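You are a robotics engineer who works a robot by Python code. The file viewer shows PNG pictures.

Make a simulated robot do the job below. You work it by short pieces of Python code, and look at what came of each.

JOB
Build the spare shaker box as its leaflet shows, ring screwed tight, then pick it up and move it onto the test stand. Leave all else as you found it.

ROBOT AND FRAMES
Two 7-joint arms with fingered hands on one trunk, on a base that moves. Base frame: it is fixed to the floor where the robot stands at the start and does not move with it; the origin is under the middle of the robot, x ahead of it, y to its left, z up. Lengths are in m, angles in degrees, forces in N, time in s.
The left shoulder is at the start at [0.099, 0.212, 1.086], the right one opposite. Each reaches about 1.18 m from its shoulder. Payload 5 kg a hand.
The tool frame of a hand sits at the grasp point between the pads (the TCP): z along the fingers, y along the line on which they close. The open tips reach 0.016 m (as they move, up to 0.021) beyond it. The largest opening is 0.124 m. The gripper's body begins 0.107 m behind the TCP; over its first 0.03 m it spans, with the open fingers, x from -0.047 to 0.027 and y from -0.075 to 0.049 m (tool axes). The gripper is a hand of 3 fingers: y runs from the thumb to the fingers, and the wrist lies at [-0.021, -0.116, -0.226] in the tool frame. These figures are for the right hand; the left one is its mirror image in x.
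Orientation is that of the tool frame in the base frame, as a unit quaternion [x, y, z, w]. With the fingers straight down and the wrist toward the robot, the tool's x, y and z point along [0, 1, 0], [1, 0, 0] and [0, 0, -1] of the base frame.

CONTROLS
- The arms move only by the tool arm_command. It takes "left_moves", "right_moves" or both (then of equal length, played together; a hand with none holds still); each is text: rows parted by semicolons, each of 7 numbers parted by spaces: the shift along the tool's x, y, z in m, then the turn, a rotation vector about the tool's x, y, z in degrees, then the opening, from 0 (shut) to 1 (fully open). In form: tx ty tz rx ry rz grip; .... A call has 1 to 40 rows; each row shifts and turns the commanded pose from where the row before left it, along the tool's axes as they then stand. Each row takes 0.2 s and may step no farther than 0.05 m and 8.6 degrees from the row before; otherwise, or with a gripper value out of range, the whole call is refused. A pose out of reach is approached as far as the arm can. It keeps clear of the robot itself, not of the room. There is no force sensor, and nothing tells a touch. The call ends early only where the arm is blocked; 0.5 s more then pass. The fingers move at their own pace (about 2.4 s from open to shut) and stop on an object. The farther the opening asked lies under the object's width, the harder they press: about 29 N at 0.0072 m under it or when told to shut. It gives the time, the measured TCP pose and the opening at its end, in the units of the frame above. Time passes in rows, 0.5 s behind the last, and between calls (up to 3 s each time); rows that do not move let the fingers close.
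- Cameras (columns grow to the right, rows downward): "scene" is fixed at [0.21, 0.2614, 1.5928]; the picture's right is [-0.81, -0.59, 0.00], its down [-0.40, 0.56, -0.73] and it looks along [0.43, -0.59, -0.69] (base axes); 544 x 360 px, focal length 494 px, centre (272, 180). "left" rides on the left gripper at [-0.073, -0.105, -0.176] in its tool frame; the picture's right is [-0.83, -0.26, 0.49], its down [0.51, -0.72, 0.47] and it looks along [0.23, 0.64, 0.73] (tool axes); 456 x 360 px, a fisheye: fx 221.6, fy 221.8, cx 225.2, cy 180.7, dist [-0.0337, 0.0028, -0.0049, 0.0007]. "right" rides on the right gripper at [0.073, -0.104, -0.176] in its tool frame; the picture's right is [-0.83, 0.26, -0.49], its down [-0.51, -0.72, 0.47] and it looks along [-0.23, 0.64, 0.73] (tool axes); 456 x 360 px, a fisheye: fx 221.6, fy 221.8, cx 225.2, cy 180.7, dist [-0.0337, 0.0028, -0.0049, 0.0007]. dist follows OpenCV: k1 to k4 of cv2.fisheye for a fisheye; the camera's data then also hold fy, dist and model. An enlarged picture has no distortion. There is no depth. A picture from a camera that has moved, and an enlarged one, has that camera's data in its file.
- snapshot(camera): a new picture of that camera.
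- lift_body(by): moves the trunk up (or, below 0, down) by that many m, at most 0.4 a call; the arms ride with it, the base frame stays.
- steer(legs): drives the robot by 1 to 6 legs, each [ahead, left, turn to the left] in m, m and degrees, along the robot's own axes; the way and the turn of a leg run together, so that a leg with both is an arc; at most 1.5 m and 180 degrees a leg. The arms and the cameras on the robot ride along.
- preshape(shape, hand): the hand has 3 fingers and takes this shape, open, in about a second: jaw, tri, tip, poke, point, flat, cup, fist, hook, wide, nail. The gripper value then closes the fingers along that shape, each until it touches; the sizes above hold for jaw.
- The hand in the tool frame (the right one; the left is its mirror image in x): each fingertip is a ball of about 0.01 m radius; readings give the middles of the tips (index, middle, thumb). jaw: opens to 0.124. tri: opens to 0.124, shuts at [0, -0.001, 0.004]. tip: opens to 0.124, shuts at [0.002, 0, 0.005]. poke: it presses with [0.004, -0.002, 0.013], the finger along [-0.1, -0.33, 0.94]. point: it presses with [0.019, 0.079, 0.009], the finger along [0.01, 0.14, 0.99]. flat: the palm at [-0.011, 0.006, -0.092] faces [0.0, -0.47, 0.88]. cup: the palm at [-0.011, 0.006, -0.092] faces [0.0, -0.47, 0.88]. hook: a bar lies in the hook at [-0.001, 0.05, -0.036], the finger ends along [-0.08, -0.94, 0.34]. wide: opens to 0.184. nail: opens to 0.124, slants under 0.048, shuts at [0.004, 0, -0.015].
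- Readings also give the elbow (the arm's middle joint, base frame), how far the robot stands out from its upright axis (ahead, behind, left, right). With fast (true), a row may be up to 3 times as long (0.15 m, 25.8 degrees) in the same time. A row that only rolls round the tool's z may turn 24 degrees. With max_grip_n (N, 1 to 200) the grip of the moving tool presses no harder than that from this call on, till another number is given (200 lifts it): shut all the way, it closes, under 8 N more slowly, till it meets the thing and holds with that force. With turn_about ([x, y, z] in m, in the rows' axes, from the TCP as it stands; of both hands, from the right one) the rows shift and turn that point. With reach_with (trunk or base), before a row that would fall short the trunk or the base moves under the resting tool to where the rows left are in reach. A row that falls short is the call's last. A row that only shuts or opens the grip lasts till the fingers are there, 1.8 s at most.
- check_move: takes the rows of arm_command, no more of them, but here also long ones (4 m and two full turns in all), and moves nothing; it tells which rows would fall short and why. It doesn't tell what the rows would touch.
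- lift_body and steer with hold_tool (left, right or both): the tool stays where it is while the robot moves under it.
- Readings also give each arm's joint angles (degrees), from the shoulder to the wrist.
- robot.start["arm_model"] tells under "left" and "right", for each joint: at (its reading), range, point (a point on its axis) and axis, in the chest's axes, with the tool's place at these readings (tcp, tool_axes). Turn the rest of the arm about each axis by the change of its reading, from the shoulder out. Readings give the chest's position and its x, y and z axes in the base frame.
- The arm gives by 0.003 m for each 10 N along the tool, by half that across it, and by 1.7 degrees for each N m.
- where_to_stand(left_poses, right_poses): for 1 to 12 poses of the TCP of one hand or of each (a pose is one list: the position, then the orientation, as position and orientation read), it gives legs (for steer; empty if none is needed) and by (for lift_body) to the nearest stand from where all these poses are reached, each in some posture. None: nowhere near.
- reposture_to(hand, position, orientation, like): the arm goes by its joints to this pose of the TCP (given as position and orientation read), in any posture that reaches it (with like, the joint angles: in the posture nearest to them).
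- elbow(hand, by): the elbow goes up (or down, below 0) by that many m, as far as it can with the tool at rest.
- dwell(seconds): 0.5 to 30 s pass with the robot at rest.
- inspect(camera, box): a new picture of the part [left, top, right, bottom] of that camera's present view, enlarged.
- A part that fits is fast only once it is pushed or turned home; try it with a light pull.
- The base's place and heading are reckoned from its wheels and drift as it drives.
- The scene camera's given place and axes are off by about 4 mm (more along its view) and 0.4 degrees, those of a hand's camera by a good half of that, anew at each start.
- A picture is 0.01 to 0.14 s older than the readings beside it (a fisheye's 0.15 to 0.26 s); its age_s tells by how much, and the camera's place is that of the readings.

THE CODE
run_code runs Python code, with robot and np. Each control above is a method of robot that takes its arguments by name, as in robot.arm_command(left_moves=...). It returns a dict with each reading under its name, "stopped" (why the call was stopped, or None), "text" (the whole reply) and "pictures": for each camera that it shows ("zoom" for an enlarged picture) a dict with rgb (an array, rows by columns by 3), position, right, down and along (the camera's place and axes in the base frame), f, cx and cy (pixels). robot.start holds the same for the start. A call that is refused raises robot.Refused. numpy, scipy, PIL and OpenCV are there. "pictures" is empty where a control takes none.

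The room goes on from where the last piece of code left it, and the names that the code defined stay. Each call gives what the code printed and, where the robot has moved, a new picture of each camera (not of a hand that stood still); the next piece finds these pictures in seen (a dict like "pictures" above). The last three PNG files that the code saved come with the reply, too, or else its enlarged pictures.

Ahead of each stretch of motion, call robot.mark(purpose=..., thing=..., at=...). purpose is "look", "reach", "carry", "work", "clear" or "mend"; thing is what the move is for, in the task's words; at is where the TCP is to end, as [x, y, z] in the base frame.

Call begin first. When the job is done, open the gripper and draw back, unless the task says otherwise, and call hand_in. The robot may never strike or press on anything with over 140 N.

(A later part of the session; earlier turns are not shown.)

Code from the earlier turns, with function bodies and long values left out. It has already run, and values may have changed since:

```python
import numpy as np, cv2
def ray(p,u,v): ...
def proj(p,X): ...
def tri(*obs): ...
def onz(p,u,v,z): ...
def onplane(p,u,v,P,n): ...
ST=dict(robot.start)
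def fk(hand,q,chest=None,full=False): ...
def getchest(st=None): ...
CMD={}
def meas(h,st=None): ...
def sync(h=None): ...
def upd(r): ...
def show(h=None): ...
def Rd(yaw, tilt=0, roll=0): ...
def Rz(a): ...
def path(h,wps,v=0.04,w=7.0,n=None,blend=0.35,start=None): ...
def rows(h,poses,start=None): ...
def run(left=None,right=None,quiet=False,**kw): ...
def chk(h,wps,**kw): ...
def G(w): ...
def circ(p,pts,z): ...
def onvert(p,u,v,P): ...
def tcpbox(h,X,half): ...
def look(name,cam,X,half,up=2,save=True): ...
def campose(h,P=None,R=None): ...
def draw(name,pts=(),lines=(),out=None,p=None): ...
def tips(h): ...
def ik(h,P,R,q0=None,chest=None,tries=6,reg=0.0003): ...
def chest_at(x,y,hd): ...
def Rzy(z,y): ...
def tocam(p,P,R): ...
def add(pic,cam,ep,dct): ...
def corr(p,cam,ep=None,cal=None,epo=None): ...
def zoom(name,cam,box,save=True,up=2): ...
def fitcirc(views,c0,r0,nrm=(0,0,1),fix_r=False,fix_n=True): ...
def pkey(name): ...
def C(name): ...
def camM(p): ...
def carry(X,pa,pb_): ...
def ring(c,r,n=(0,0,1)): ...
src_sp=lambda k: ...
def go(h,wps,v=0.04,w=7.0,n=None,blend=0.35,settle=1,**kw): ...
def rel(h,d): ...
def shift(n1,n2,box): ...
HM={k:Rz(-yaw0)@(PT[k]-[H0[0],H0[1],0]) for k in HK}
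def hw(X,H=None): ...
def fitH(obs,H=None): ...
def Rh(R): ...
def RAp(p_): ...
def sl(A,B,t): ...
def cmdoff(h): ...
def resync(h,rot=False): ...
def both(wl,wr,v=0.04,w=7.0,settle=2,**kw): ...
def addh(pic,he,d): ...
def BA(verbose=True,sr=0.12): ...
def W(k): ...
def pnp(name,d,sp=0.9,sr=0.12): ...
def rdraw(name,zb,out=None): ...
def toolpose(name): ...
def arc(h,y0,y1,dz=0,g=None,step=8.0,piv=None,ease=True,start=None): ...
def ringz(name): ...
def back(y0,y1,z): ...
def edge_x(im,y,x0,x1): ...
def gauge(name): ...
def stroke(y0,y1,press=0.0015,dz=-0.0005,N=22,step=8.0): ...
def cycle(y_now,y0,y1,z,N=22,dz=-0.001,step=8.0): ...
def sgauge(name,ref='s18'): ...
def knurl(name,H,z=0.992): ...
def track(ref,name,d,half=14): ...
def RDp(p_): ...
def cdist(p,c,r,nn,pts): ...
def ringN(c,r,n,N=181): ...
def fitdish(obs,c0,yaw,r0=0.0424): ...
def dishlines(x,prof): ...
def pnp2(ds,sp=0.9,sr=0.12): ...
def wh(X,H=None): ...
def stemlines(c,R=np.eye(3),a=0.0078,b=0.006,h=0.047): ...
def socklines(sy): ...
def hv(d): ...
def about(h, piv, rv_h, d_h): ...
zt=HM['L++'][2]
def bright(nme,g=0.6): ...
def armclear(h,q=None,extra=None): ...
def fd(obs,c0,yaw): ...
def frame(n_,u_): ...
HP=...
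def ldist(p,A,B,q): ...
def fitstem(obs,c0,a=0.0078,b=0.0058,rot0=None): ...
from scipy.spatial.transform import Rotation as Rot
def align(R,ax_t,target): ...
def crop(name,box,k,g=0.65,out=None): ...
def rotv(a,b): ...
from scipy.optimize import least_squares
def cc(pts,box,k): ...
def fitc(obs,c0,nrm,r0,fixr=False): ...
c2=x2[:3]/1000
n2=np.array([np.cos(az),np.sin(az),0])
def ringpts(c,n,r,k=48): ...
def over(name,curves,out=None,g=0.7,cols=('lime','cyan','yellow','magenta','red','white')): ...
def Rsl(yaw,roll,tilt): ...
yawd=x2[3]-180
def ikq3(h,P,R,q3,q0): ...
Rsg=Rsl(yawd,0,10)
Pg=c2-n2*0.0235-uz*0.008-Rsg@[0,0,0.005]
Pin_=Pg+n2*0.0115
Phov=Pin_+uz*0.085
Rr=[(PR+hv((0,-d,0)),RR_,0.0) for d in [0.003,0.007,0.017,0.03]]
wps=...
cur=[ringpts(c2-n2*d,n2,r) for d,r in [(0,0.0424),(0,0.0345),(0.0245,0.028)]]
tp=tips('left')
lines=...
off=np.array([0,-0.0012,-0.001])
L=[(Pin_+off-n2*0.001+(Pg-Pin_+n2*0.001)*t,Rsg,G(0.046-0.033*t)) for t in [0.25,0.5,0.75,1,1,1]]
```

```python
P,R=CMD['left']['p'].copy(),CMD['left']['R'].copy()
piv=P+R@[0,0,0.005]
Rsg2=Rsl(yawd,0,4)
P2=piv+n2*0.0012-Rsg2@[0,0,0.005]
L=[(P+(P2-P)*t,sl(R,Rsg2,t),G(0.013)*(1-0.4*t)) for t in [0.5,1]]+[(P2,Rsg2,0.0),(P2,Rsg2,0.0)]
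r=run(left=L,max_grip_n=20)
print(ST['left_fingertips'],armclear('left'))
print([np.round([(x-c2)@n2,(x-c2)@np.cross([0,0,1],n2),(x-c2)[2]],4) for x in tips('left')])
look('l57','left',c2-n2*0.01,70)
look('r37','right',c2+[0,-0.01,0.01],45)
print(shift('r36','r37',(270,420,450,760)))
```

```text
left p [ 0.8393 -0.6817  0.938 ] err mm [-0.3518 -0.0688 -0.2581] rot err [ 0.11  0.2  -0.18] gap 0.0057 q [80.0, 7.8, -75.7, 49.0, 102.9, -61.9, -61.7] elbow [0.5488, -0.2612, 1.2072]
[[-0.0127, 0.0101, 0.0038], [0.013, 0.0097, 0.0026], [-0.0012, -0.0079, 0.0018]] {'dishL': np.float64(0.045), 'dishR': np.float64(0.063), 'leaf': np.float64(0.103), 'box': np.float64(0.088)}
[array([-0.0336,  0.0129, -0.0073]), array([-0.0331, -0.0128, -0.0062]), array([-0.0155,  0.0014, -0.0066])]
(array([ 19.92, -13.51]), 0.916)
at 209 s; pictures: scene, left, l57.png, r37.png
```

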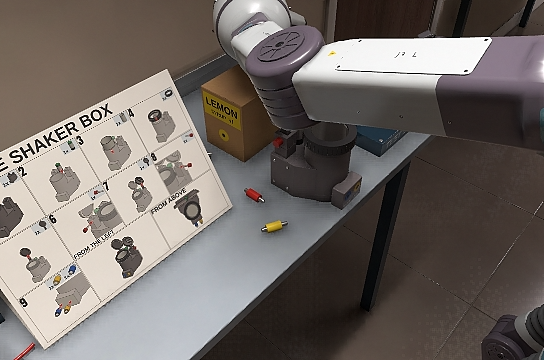

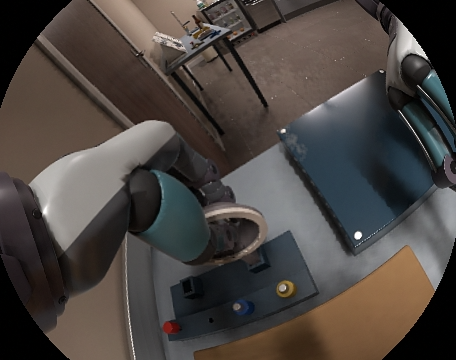

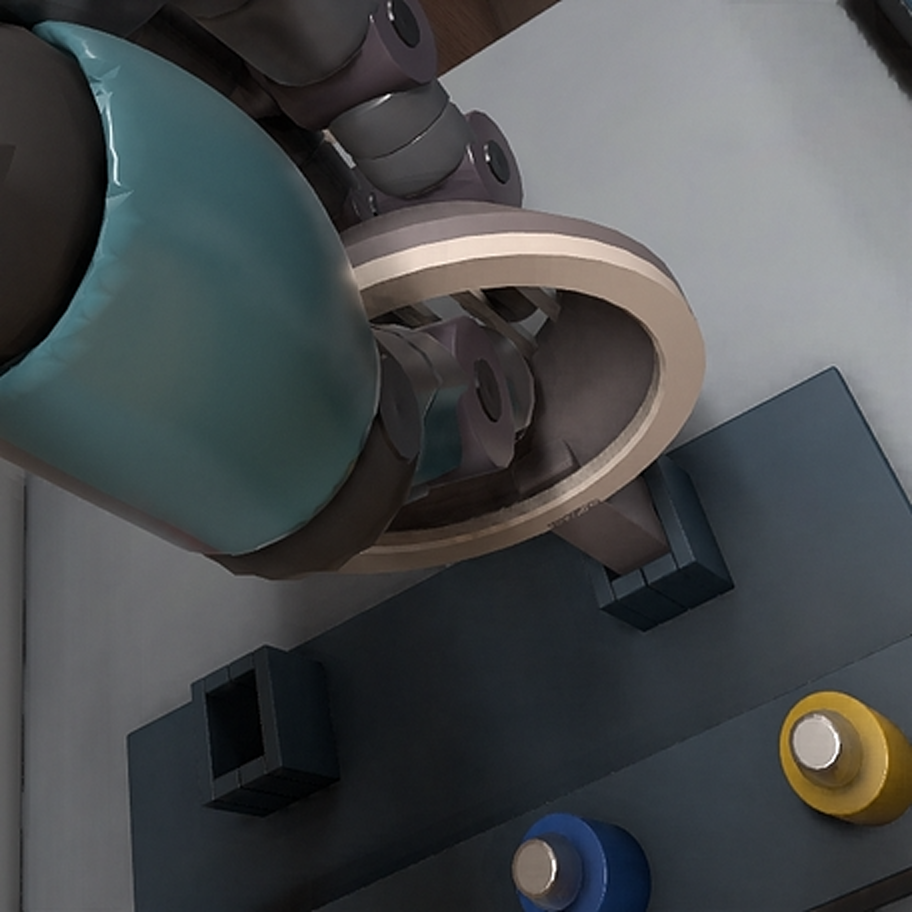

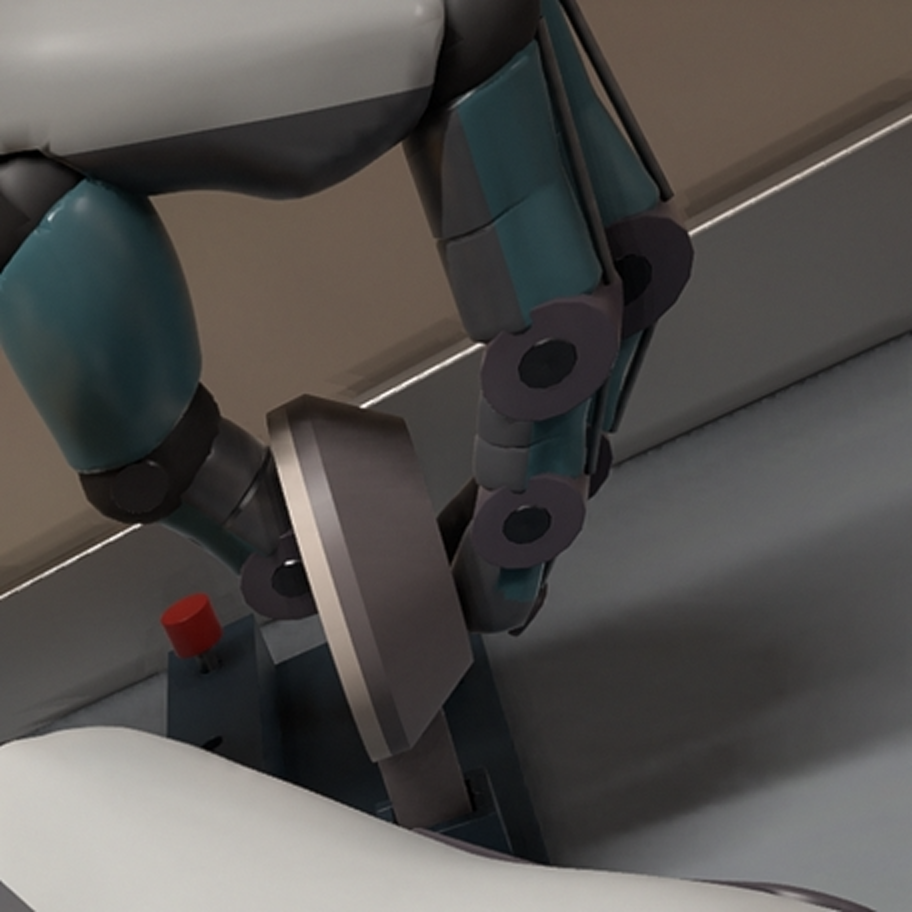

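```python
P=CMD['left']['p'].copy()
robot.mark(purpose='carry',thing='slotted dish',at=hw([0.088,-0.0442,1.075]).tolist())
r=go('left',[(P+[0,0,0.012],None,None),(P+[0,0,0.085],None,None)],v=0.011,settle=3)
print(ST['left_fingertips'])
cN=c2+[0,0,0.085]
look('l58','left',cN-n2*0.01+[0,0,-0.02],75)
look('r38','right',cN+[0,-0.01,-0.025],55)
```

```text
left p [ 0.8402 -0.6814  1.0245] err mm [0.5482 0.2312 1.2419] rot err [ 0.11  0.31 -0.18] gap 0.005 q [85.0, 10.0, -74.8, 54.8, 103.1, -65.2, -55.4] elbow [0.564, -0.2447, 1.2461]
[[-0.0127, 0.0101, 0.0038], [0.013, 0.0097, 0.0026], [0.0004, -0.0082, 0.0021]]
at 212 s; pictures: scene, left, l58.png, r38.png
```

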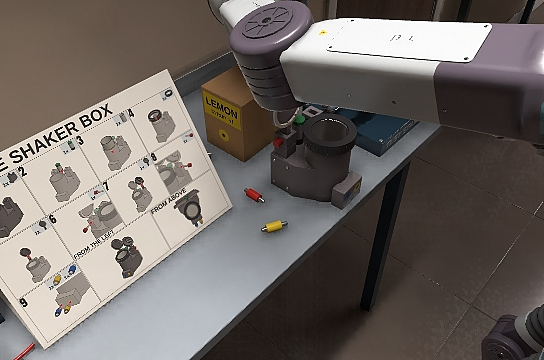

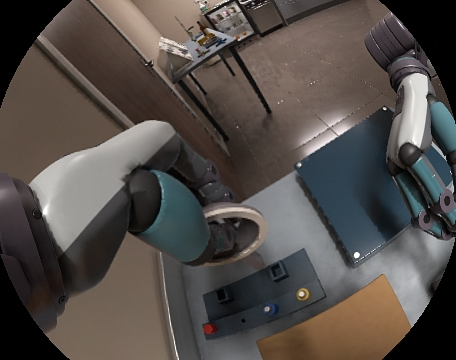

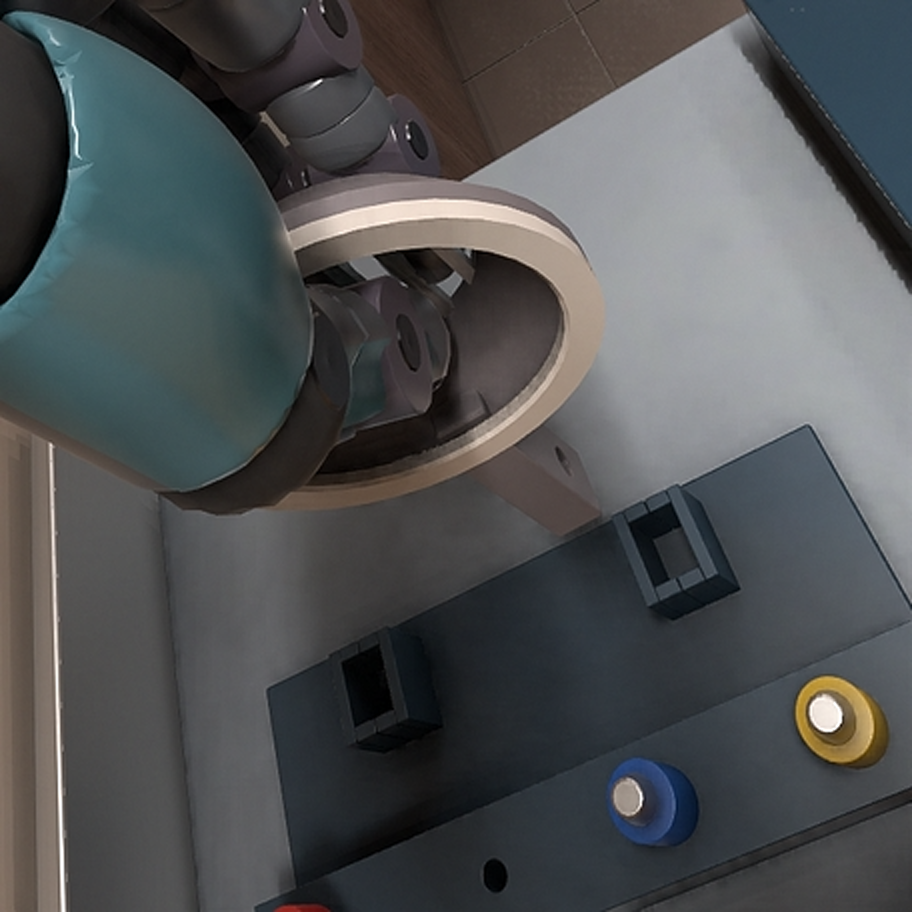

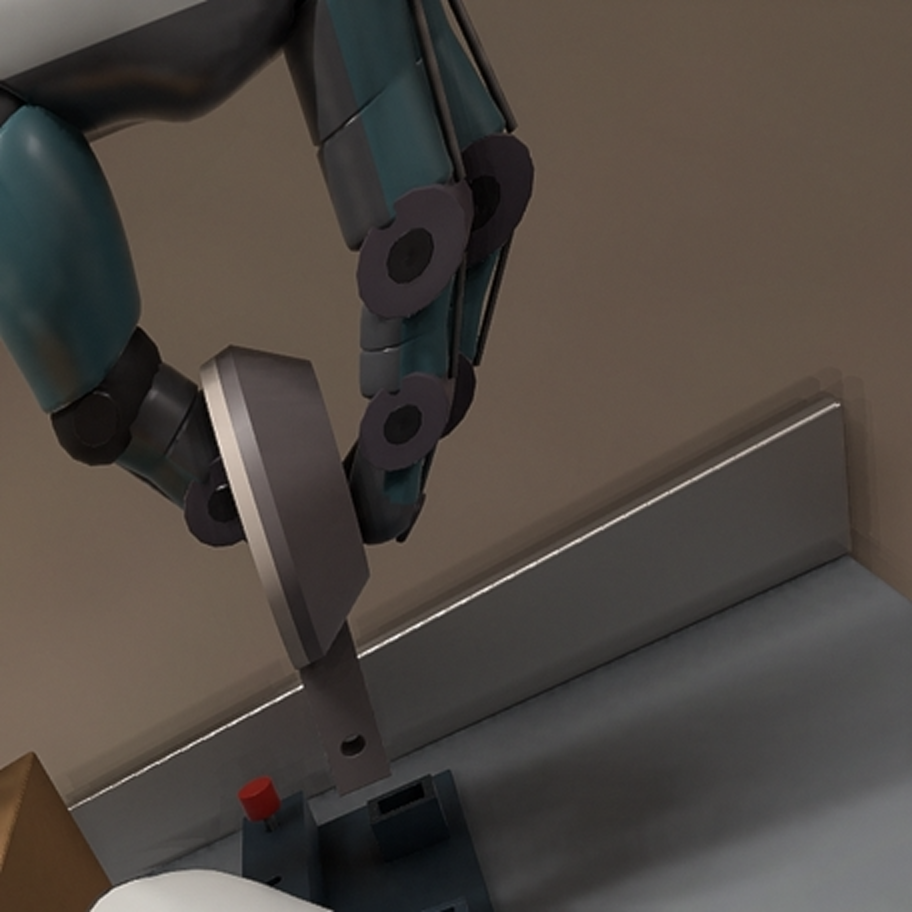

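```python
crop('l58',(380,170,640,560),3,0.7); crop('r38',(180,330,420,810),2,0.6)
pl,Rl=meas('left')[:2]; pl58,Rl58=pl.copy(),Rl.copy()
```

```text
at 212 s; pictures: c_l58.png, c_r38.png
```

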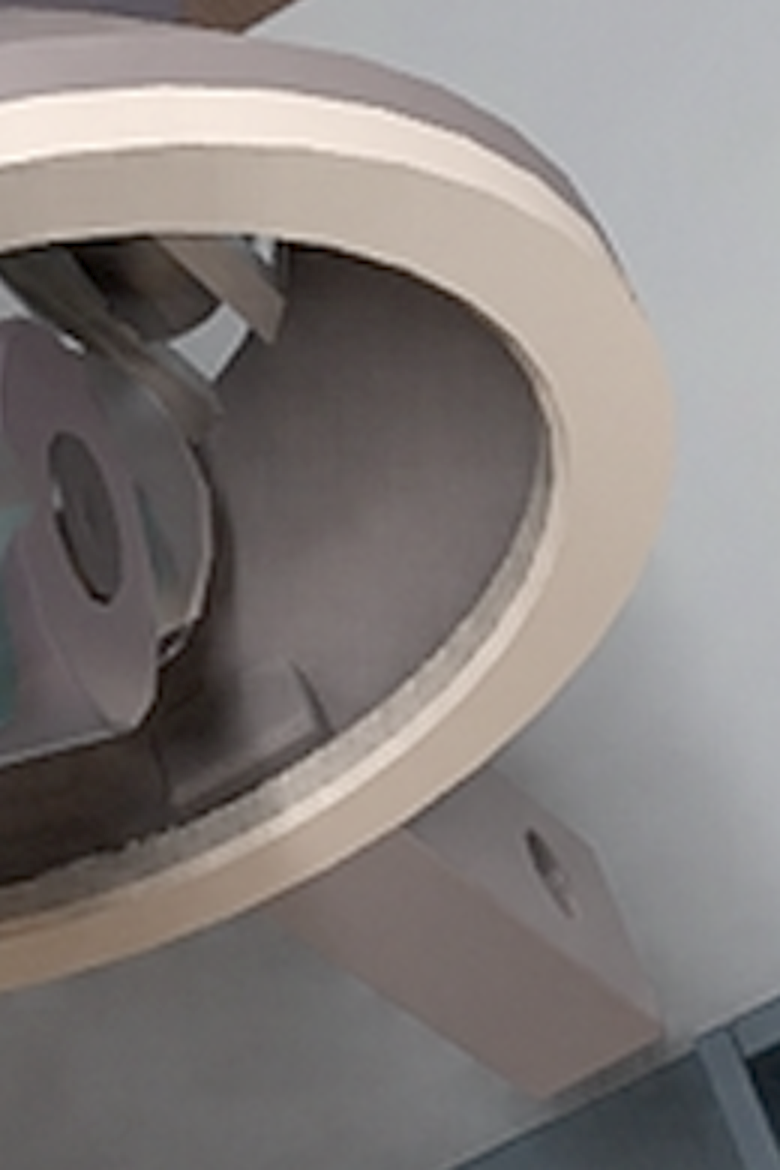

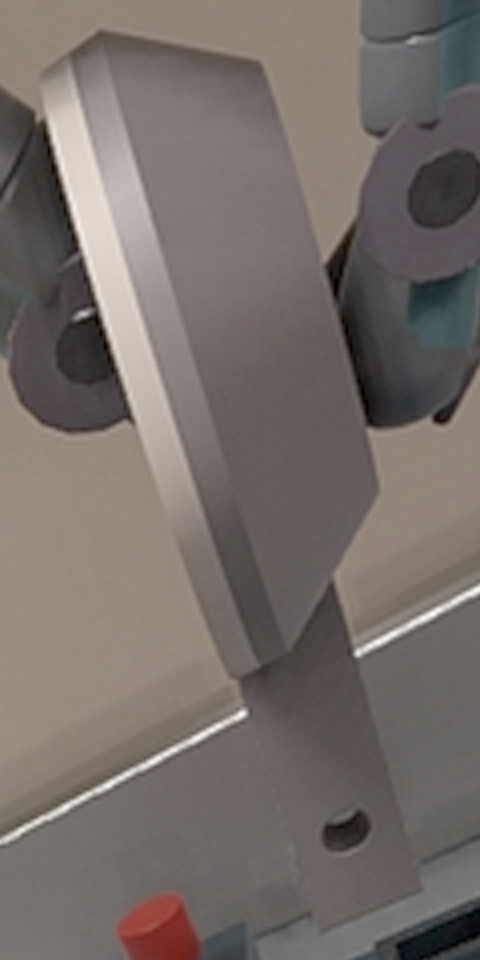

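```python
DM={'fb+':[-0.0012,0.0058,-0.0875],'fb-':[-0.0012,-0.0058,-0.0875],'bb+':[-0.0168,0.0058,-0.0875],'bb-':[-0.0168,-0.0058,-0.0875],'hole+':[-0.009,0.0058,-0.0721],'hole-':[-0.009,-0.0058,-0.0721]}
def fitD(obs,c0,R0,free=False):
    # R0 columns: n,s,u
    def f(x):
        c=c0+x[:3]/1000; R=R0@Rot.from_rotvec(np.radians(x[3:6])).as_matrix(); out=[]
        ex=np.array([x[6],0,x[7]])/1000
        for n,d in obs.items():
            cam=C(n); sc=np.linalg.norm(cam['position']-c)/cam['f']*1000
            for k,v in d.items():
                if k in DM: out+=list((proj(cam,c+R@(np.array(DM[k])+ex))-v)*sc)
                elif k[0]=='ring':
                    th=np.linspace(0,2*np.pi,721); X=c+(R@np.c_[np.full_like(th,-k[1]),k[2]*np.cos(th),k[2]*np.sin(th)].T).T
                    Y=X-cam['position']; zz=Y@cam['along']; U=np.c_[cam['cx']+cam['f']*(Y@cam['right'])/zz,cam['cy']+cam['f']*(Y@cam['down'])/zz]
                    for p_ in v:
                        i=np.argmin(((U[:-1]-p_)**2).sum(1)); tv=U[i+1]-U[i-1 if i else -2]; tv/=np.linalg.norm(tv)
                        out.append(((p_[0]-U[i,0])*tv[1]-(p_[1]-U[i,1])*tv[0])*sc)
                elif k[0]=='edge':
                    a_=proj(cam,c+R@(np.array(DM[k[1]])+ex)); b_=proj(cam,c+R@(np.array(DM[k[1]])+ex+[0,0,0.04])); tv=(b_-a_)/np.linalg.norm(b_-a_)
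                    for p_ in v: out.append(((p_[0]-a_[0])*tv[1]-(p_[1]-a_[1])*tv[0])*sc)
        out+=[x[6]*(0.2 if free else 30),x[7]*(0.2 if free else 30)]
        return np.array(out)
    s=least_squares(f,np.zeros(8),diff_step=None,x_scale=1.0,jac='3-point')
    return c0+s.x[:3]/1000,R0@Rot.from_rotvec(np.radians(s.x[3:6])).as_matrix(),np.round(s.fun,2),s.x
bl=(380,170);br=(180,330)
obs={'l58':{('ring',0,0.0424):cc([(0,165),(200,143),(400,168),(678,430),(640,590),(490,765),(270,905),(0,992)],bl,3),('ring',0,0.0345):cc([(0,255),(220,234),(420,272),(568,480),(520,630),(380,770),(0,935)],bl,3),
 'fb+':np.array(cc([(664,1030)],bl,3)[0]),'fb-':np.array(cc([(545,1098)],bl,3)[0]),'bb+':np.array(cc([(595,848)],bl,3)[0]),('edge','fb+'):cc([(410,827)],bl,3),('edge','fb-'):cc([(275,908)],bl,3)},
 'r38':{'fb+':np.array(cc([(322,932)],br,2)[0]),'bb+':np.array(cc([(423,890)],br,2)[0]),'hole+':np.array(cc([(346,830)],br,2)[0]),('ring',0,0.0424):cc([(42,85),(60,195),(100,330),(160,495),(232,675)],br,2),('edge','bb+'):cc([(335,580),(357,655)],br,2),('edge','fb+'):cc([(247,712)],br,2)}}
R0=np.c_[n2,np.cross([0,0,1],n2),[0,0,1]]
cD,RD_,res,xx=fitD(obs,cN,R0,free=True); print(cD,np.round(xx,2)); print(res)
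cDt=Rl58.T@(cD-pl58); RDt=Rl58.T@RD_; print(cDt,np.round(RDt,3))
```

```text
[ 0.8415 -0.6614  1.0305] [-0.84 -2.72  3.27 -0.57 -3.14  2.86  0.4   0.37]
[ 0.37  0.37  0.73  0.55  0.09 -0.01 -0.1   0.29 -0.29 -0.44 -0.72 -0.29 -0.42 -0.2   0.11 -0.33 -0.79 -0.99 -0.73 -0.71 -0.78  0.1  -0.14 -0.35  0.55 -0.02
  0.43 -0.06  0.39  0.21  0.58  0.45 -0.89  0.1  -0.32 -0.4   0.07  0.08  0.07]
[-0.0013 -0.0196 -0.0074] [[-0.054 -0.998 -0.014]
 [-0.991  0.052  0.123]
 [-0.122  0.021 -0.992]]
at 212 s; pictures: none, as the robot has not moved
```

```python
o=fitH([(C('s40'),{'L-+':(444,450),'L--':(533,378),'Lbot':(440,627),'sc1':(327,642),'sc2':(448,708),'Lseam3':(472,430)})]); print(o); HP[:]=o[0]
def dishpose(zb,dx=0,dy=0):
    Rt=np.c_[hv([-1,0,0]),hv([0,-1,0]),[0,0,1]]
    b=hw([0.074+dx,-0.0442+dy,zb]); c=b-Rt@np.array([-0.0086,0,-0.0871])
    R=Rt@RDt.T; return c-R@cDt,R
Ph,Rp=dishpose(zt+0.008)
Rc=CMD['left']['R'].copy(); P=CMD['left']['p'].copy()
print(Ph,np.round(Rp,3))
wps=[(np.array([0.832,-0.672,1.125]),sl(Rc,Rp,0.08),None),(np.array([0.745,-0.565,1.15]),sl(Rc,Rp,0.6),None),(Ph+[0.004,-0.012,0.045],Rp,None),(Ph,Rp,None)]
ps=path('left',wps,v=0.035,w=7.0)
for i,(P_,R_,g) in enumerate(ps):
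    b=P_+R_@(cDt+RDt@[-0.009,0,-0.0875]); c=P_+R_@cDt
    print(i,np.round(b,3),'toL %.3f'%(np.linalg.norm(c-hw([0.066,0.0442,1.048]))-0.085))
print(chk('left',wps,v=0.035,w=7.0)['text'][:100])
```

```text
(array([ 0.5687, -0.4235, -3.8353]), array([ 0.3, -0.7,  0.1,  1.7,  0.9,  0. ,  1.2,  0.5,  0.4, -0.3, -2.9, -1.2]))
[ 0.6514 -0.4732  1.0776] [[ 0.12   0.985  0.121]
 [ 0.993 -0.118 -0.029]
 [-0.014  0.123 -0.992]]
0 [ 0.841 -0.665  0.957] toL 0.257
1 [ 0.838 -0.662  0.986] toL 0.254
2 [ 0.834 -0.658  1.019] toL 0.253
3 [ 0.827 -0.65   1.04 ] toL 0.246
4 [ 0.814 -0.636  1.048] toL 0.230
5 [ 0.799 -0.621  1.051] toL 0.211
6 [ 0.785 -0.606  1.055] toL 0.192
7 [ 0.771 -0.592  1.059] toL 0.175
8 [ 0.757 -0.577  1.062] toL 0.158
9 [ 0.742 -0.563  1.064] toL 0.141
10 [ 0.726 -0.549  1.063] toL 0.123
11 [ 0.709 -0.535  1.06 ] toL 0.105
12 [ 0.691 -0.522  1.054] toL 0.086
13 [ 0.674 -0.508  1.049] toL 0.069
14 [ 0.657 -0.495  1.044] toL 0.053
15 [ 0.644 -0.482  1.031] toL 0.036
16 [ 0.641 -0.476  1.007] toL 0.017
17 [ 0.64  -0.473  0.995] toL 0.010
every row is in reach
left fingertips at the last pose, as now bent (base frame): [[0.66, -0.486, 1.076], [0.662, -0.461, 1.077], [0.644, -0.472, 1.076]]
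every row is in reach
left fingertips at the last pose, as now bent (base frame): [[0.66, -0.486, 1.
at 212 s; pictures: scene
```

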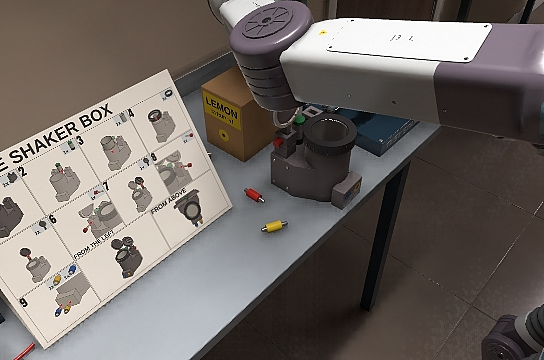

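```python
r=go('left',wps,v=0.035,w=7.0,settle=3)
print(ST['left_fingertips'],armclear('left'))
mR=hw([0.074,-0.0442,zt])
look('l59','left',mR+[0,0,0.012],45)
look('r39','right',mR+[0,0,0.012],50)
look('s41','scene',mR+[0,0.02,0.02],45)
```

```text
left p [ 0.6505 -0.4708  1.0795] err mm [-0.8518  2.3973  1.9403] rot err [ 0.27  0.03 -0.19] gap 0.0045 q [88.2, 42.4, -87.2, 128.9, 35.5, -87.5, 86.0] elbow [0.4969, 0.0124, 1.2848]
[[-0.0106, 0.0096, 0.0035], [0.0121, 0.0094, 0.0047], [0.0004, -0.0082, 0.0021]] {'dishL': np.float64(0.174), 'dishR': np.float64(0.185), 'leaf': np.float64(0.285), 'box': np.float64(0.301)}
at 216 s; pictures: scene, left, l59.png, r39.png, s41.png
```

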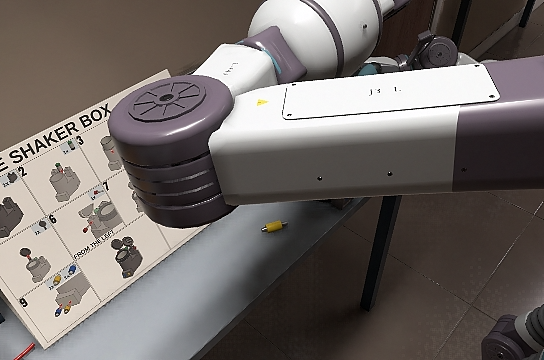

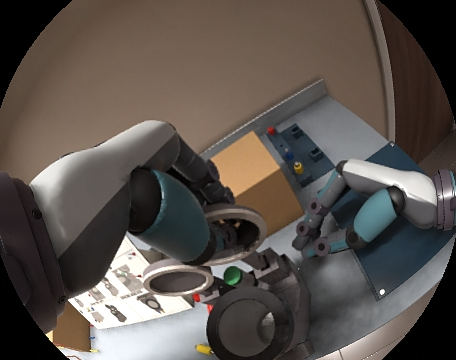

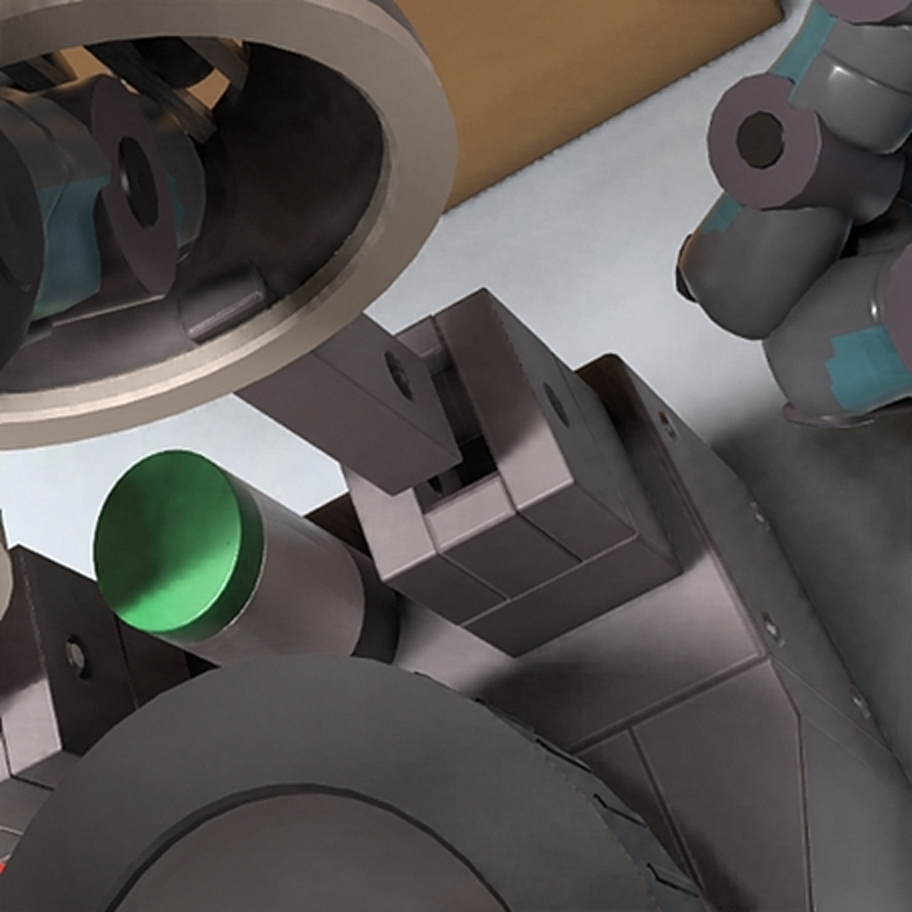

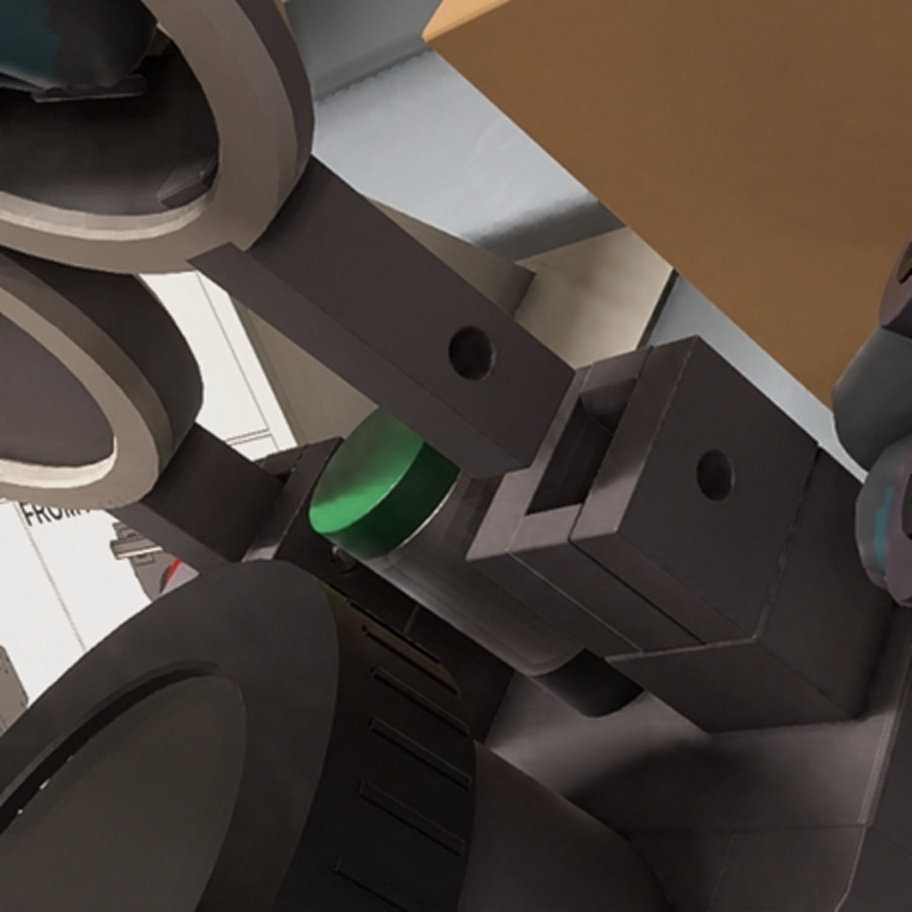

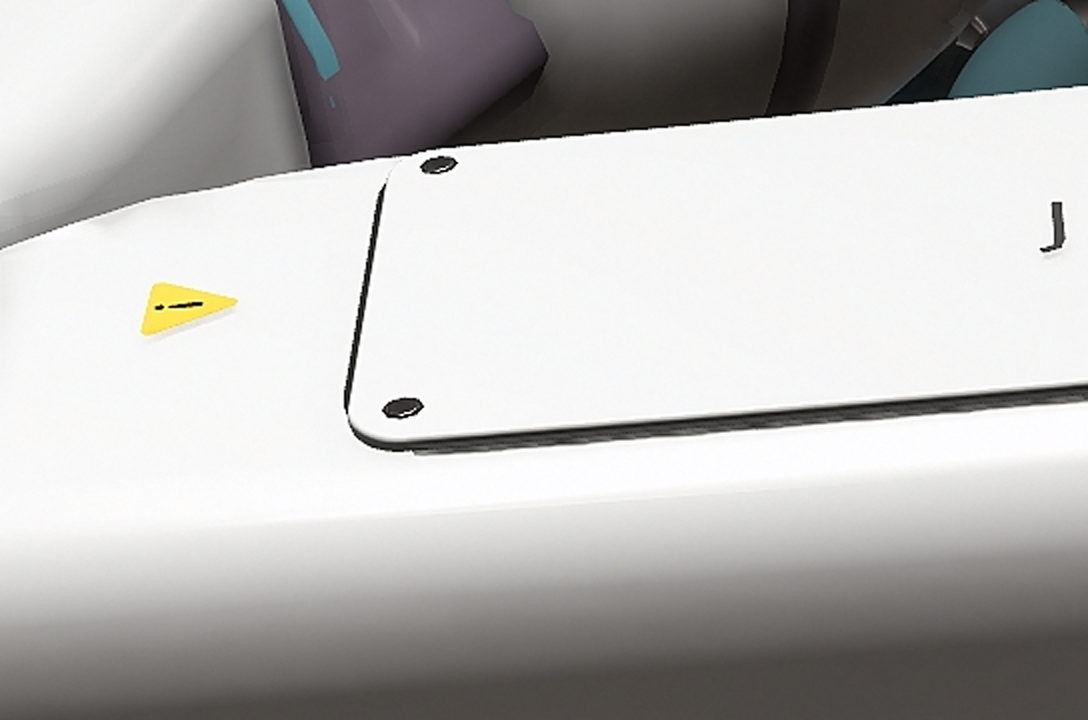

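```python
crop('l59',(220,270,700,670),2,0.55); crop('r39',(400,300,880,740),2,0.5)
```

```text
at 216 s; pictures: c_l59.png, c_r39.png
```

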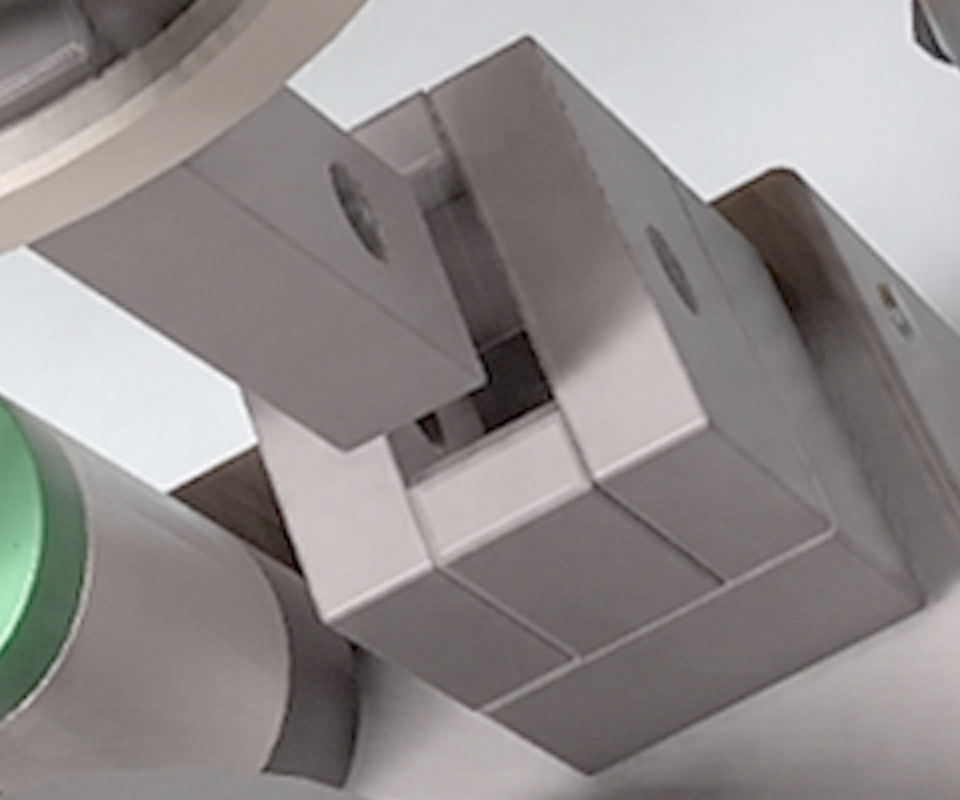

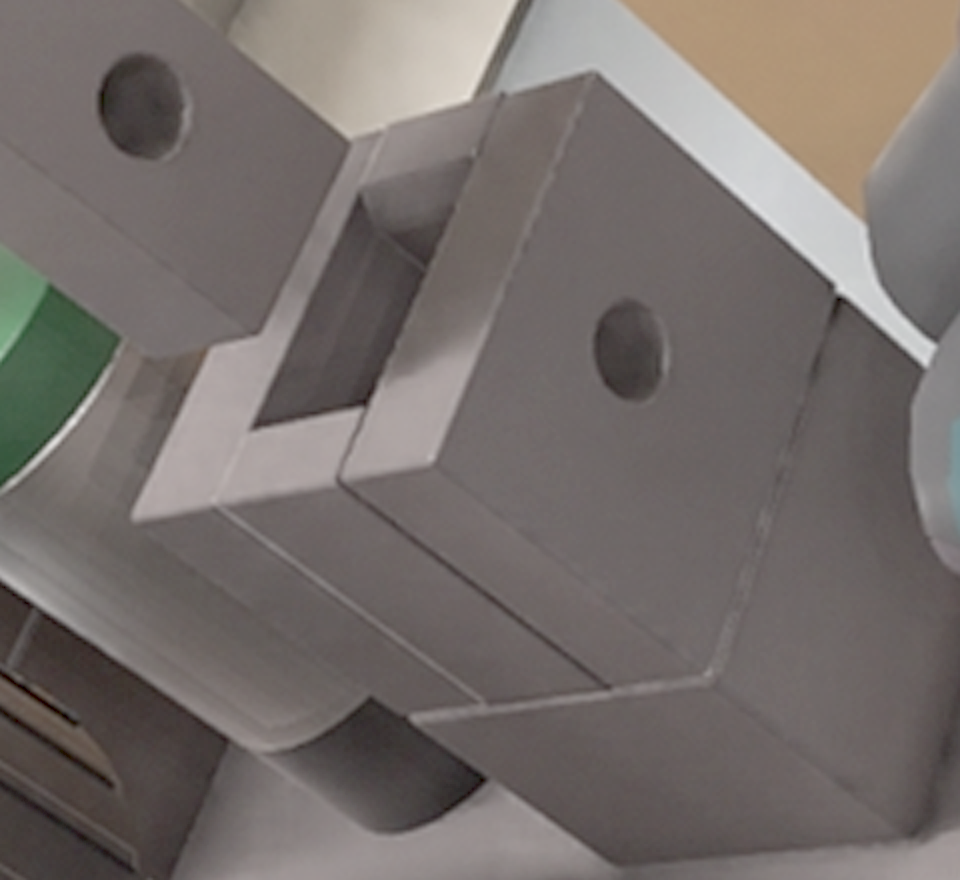

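```python
HM.update({'Rb--':np.array([0.0584,-0.0596,0.9364]),'Rb-+':np.array([0.0584,-0.0286,0.9364]),'Rs1':np.array([0.0583,-0.0508,0.9873]),'Rs2':np.array([0.0583,-0.0376,0.9873])})
def cd(d,box,k): return {a:(np.array(cc([b],box,k)[0]) if not isinstance(b,list) else cc(b,box,k)) for a,b in d.items()}
bl=(220,270);br=(400,300)
hl=cd({'R+-':(530,36),'R--':(708,422),'R-+':(326,621),'Rb--':(922,605),'Rb-+':(589,775),'holeR':(672,268),'Rs1':(595,484),'Rs2':(438,564)},bl,2)
hr=cd({'R+-':(595,71),'R--':(437,465),'R-+':(132,521),'Rb--':(912,835),'Rb-+':(622,863),'holeR':(632,350),'Rs1':(342,480),'Rs2':(217,504)},br,2)
pnp2({'l59':hl,'r39':hr})
obs={'l59':cd({'fb+':(486,382),'fb-':(345,451),'bb+':(410,180),'hole+':(358,210),('edge','fb+'):[(190,167)],('edge','fb-'):[(30,247)],('edge','bb+'):[(288,84)]},bl,2),
 'r39':cd({'fb+':(257,334),'fb-':(148,360),'bb+':(350,143),'hole+':(145,106),('edge','fb+'):[(0,140)],('edge','fb-'):[(0,243)],('edge','bb+'):[(185,0)]},br,2)}
obs['r39'][('edge','fb-')]+=[(189,262)]; obs['r39'][('edge','bb+')]+=[(313,156)]; obs['r39'][('edge','fb+')]+=[(245,252)]
obs['l59'][('ring',0,0.0424)]=[(456,150),(440,215),(370,305),(235,393),(100,435),(0,450)]
Rt=np.c_[hv([-1,0,0]),hv([0,-1,0]),[0,0,1]]
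pl,Rl=meas('left')[:2]
cD,RD_,res,xx=fitD(obs,pl+Rl@cDt,Rt,free=True); print(np.round(xx,2)); print(res)
ex=np.array([xx[6],0,xx[7]])/1000
b=cD+RD_@(np.array([-0.009,0,-0.0875])+ex); print('bottom',(wh(b)-[0.0739,-0.0442,zt])*1000)
```

```text
['l59', 'r39'] [-0.74  1.12  1.63 -0.17 -0.13  0.02] [-1.3  0.2 -0.8  1.5  1.4  0.2  1.8 -0.8 -0.3  0.3 -2.7  0.1  0.4 -1.9 -1.2  0.5 -0.3 -0.5 -1.1 -0.9  2.6  0.5  3.8  0.6 -2.6  1.8 -0.3 -0.8  1.1 -0.7  0.2
  0.4]
[ 0.48  0.86  0.94  1.22 -0.56 -2.21  1.03 -1.47]
[ 0.08  0.04  0.05  0.14  0.1   0.06 -0.11  0.03 -0.18 -0.2  -0.05  0.1   0.11  0.05 -0.23  0.06  0.05 -0.03  0.06  0.31 -0.09  0.17 -0.05 -0.43 -0.19  0.15
  0.31 -0.03 -0.1  -0.2   0.16  0.21 -0.29]
bottom [-2.0214  1.0885  8.9688]
at 216 s; pictures: none, as the robot has not moved
```

```python
dR=Rt@RD_.T
tg=hw([0.0739,-0.0442,zt+0.0025])
Pc,Rc=CMD['left']['p'],CMD['left']['R']
Pn=tg+dR@(Pc-b); Rn=dR@Rc
r=go('left',[(Pn,Rn,None)],v=0.005,settle=3)
look('l60','left',mR+[0,0,0.012],45,save=False)
look('r40','right',mR+[0,0,0.012],50,save=False)
crop('l60',(220,270,700,670),2,0.55); crop('r40',(400,300,880,740),2,0.5)
```

```text
left p [ 0.6518 -0.4745  1.0735] err mm [-0.6863  1.0736  2.3111] rot err [ 0.21 -0.02 -0.12] gap 0.0045 q [88.1, 40.7, -88.4, 128.3, 34.0, -90.2, 88.3] elbow [0.5033, 0.0008, 1.2826]
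at 217 s; pictures: scene, left, c_l60.png, c_r40.png
```

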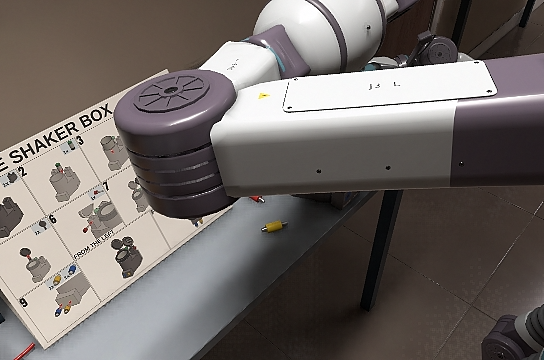

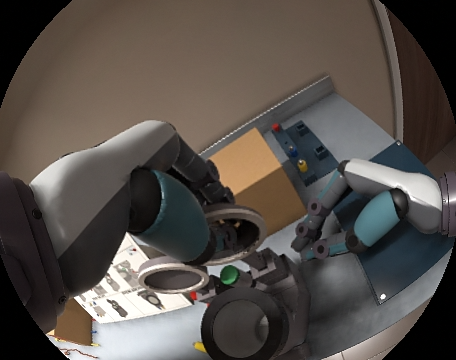

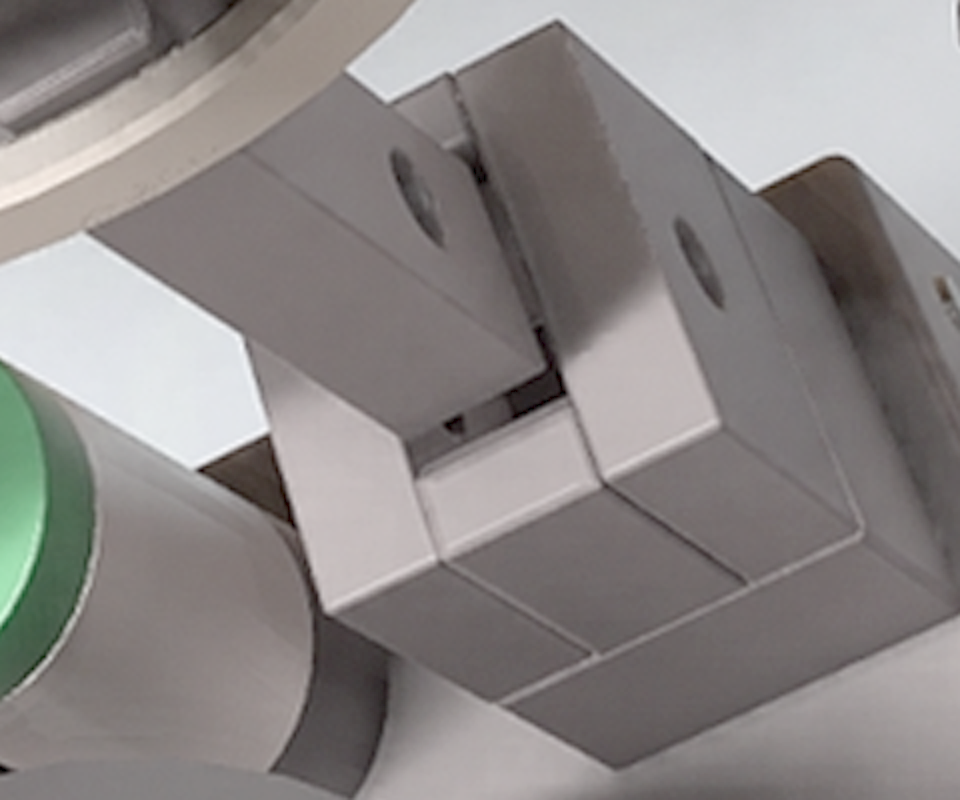

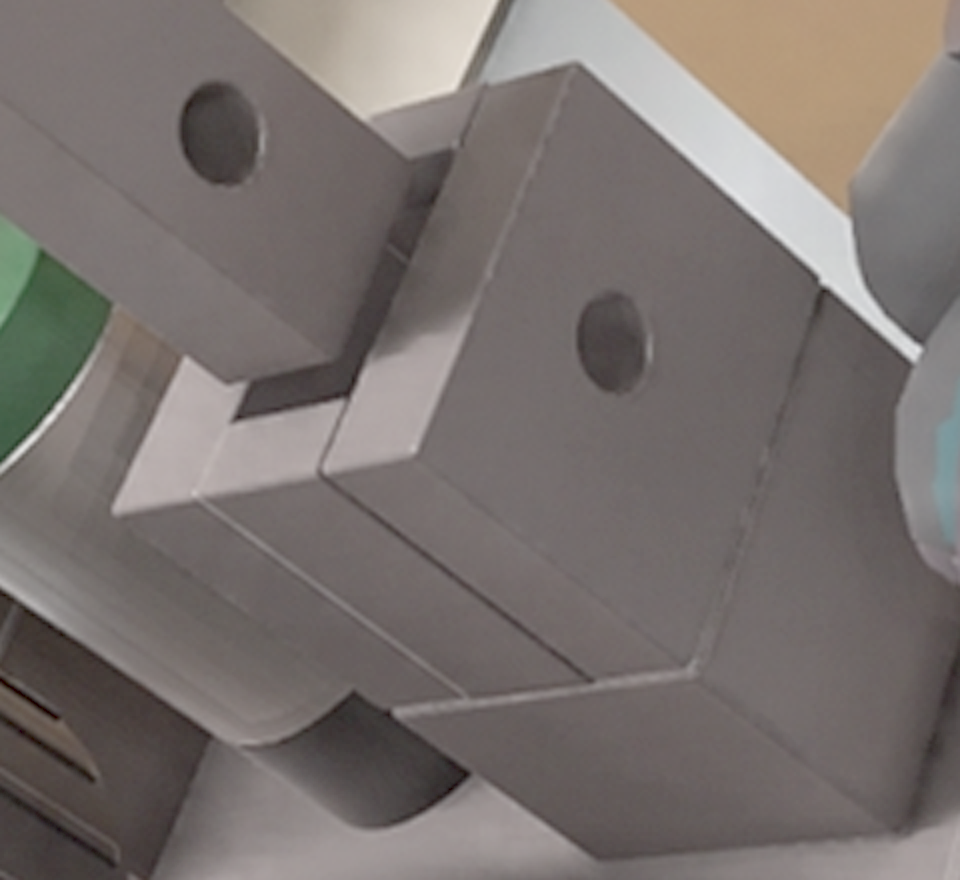

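```python
hl=cd({'R+-':(558,20),'R--':(720,427),'R-+':(328,613),'Rb-+':(617,771),'holeR':(700,262),'Rs1':(607,485),'Rs2':(442,561)},bl,2)
hr=cd({'R+-':(577,62),'R--':(417,456),'R-+':(113,515),'Rb--':(905,832),'Rb-+':(600,860),'holeR':(615,342),'Rs1':(323,472),'Rs2':(197,495)},br,2)
pnp2({'l60':hl,'r40':hr})
obs={'l60':cd({'fb+':(545,369),'fb-':(403,441),'bb+':(468,165),'hole+':(416,196),('edge','fb+'):[(246,151)],('edge','fb-'):[(88,232)],('edge','bb+'):[(345,69)]},bl,2),
 'r40':cd({'fb+':(338,358),'fb-':(227,383),'bb+':(416,163),'hole+':(223,133),('edge','fb+'):[(0,100)],('edge','fb-'):[(0,216)],('edge','bb+'):[(226,0)]},br,2)}
pl,Rl=meas('left')[:2]
cD,RD_,res,xx=fitD(obs,pl+Rl@cDt,Rt,free=False); print(np.round(xx,2)); print(res)
b=cD+RD_@np.array([-0.009,0,-0.0875]); print('bottom',(wh(b)-[0.0739,-0.0442,zt])*1000)
```

```text
['l60', 'r40'] [-0.44  1.57  1.24 -0.03 -0.31 -0.83] [ 3.5  0.8  1.3 -0.3  2.3 -3.8 -2.5  0.2 -0.7  0.8  0.5 -4.1  0.3 -3.4  1.7  2.  -1.1  0.4  1.5 -1.7 -5.3  3.5 -4.7  2.6 -0.9  1.6  0.4 -0.5 -0.3  0.3]
[-3.74  1.81 -1.56 -0.56  1.8   0.78 -0.   -0.  ]
[-0.02 -0.05 -0.03 -0.18 -0.05  0.06  0.14  0.15  0.03 -0.07  0.02  0.05 -0.06 -0.04 -0.03  0.13  0.1  -0.15 -0.04  0.17  0.11 -0.31 -0.   -0.  ]
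bottom [-0.1135  0.4101  2.0939]
at 217 s; pictures: none, as the robot has not moved
```

```python
robot.mark(purpose='carry',thing='slotted dish',at=(CMD['left']['p']+[0,0,-0.03]).tolist())
r=go('left',[(CMD['left']['p']+[0,0,-0.009],None,None)],v=0.0025,settle=2)
print(ST['left_fingertips'])
look('l61','left',mR+[0,0,0.012],45)
look('r41','right',mR+[0,0,0.012],50)
```

```text
left p [ 0.6532 -0.4737  1.0683] err mm [0.7137 1.8736 6.1111] rot err [ 0.11 -0.26  0.03] gap 0.0051 q [87.4, 40.6, -88.6, 127.9, 33.1, -89.8, 88.3] elbow [0.5013, -0.0026, 1.2776]
[[-0.0108, 0.0091, 0.0043], [0.012, 0.0097, 0.0027], [-0.0004, -0.0069, 0.002]]
at 219 s; pictures: scene, left, l61.png, r41.png
```

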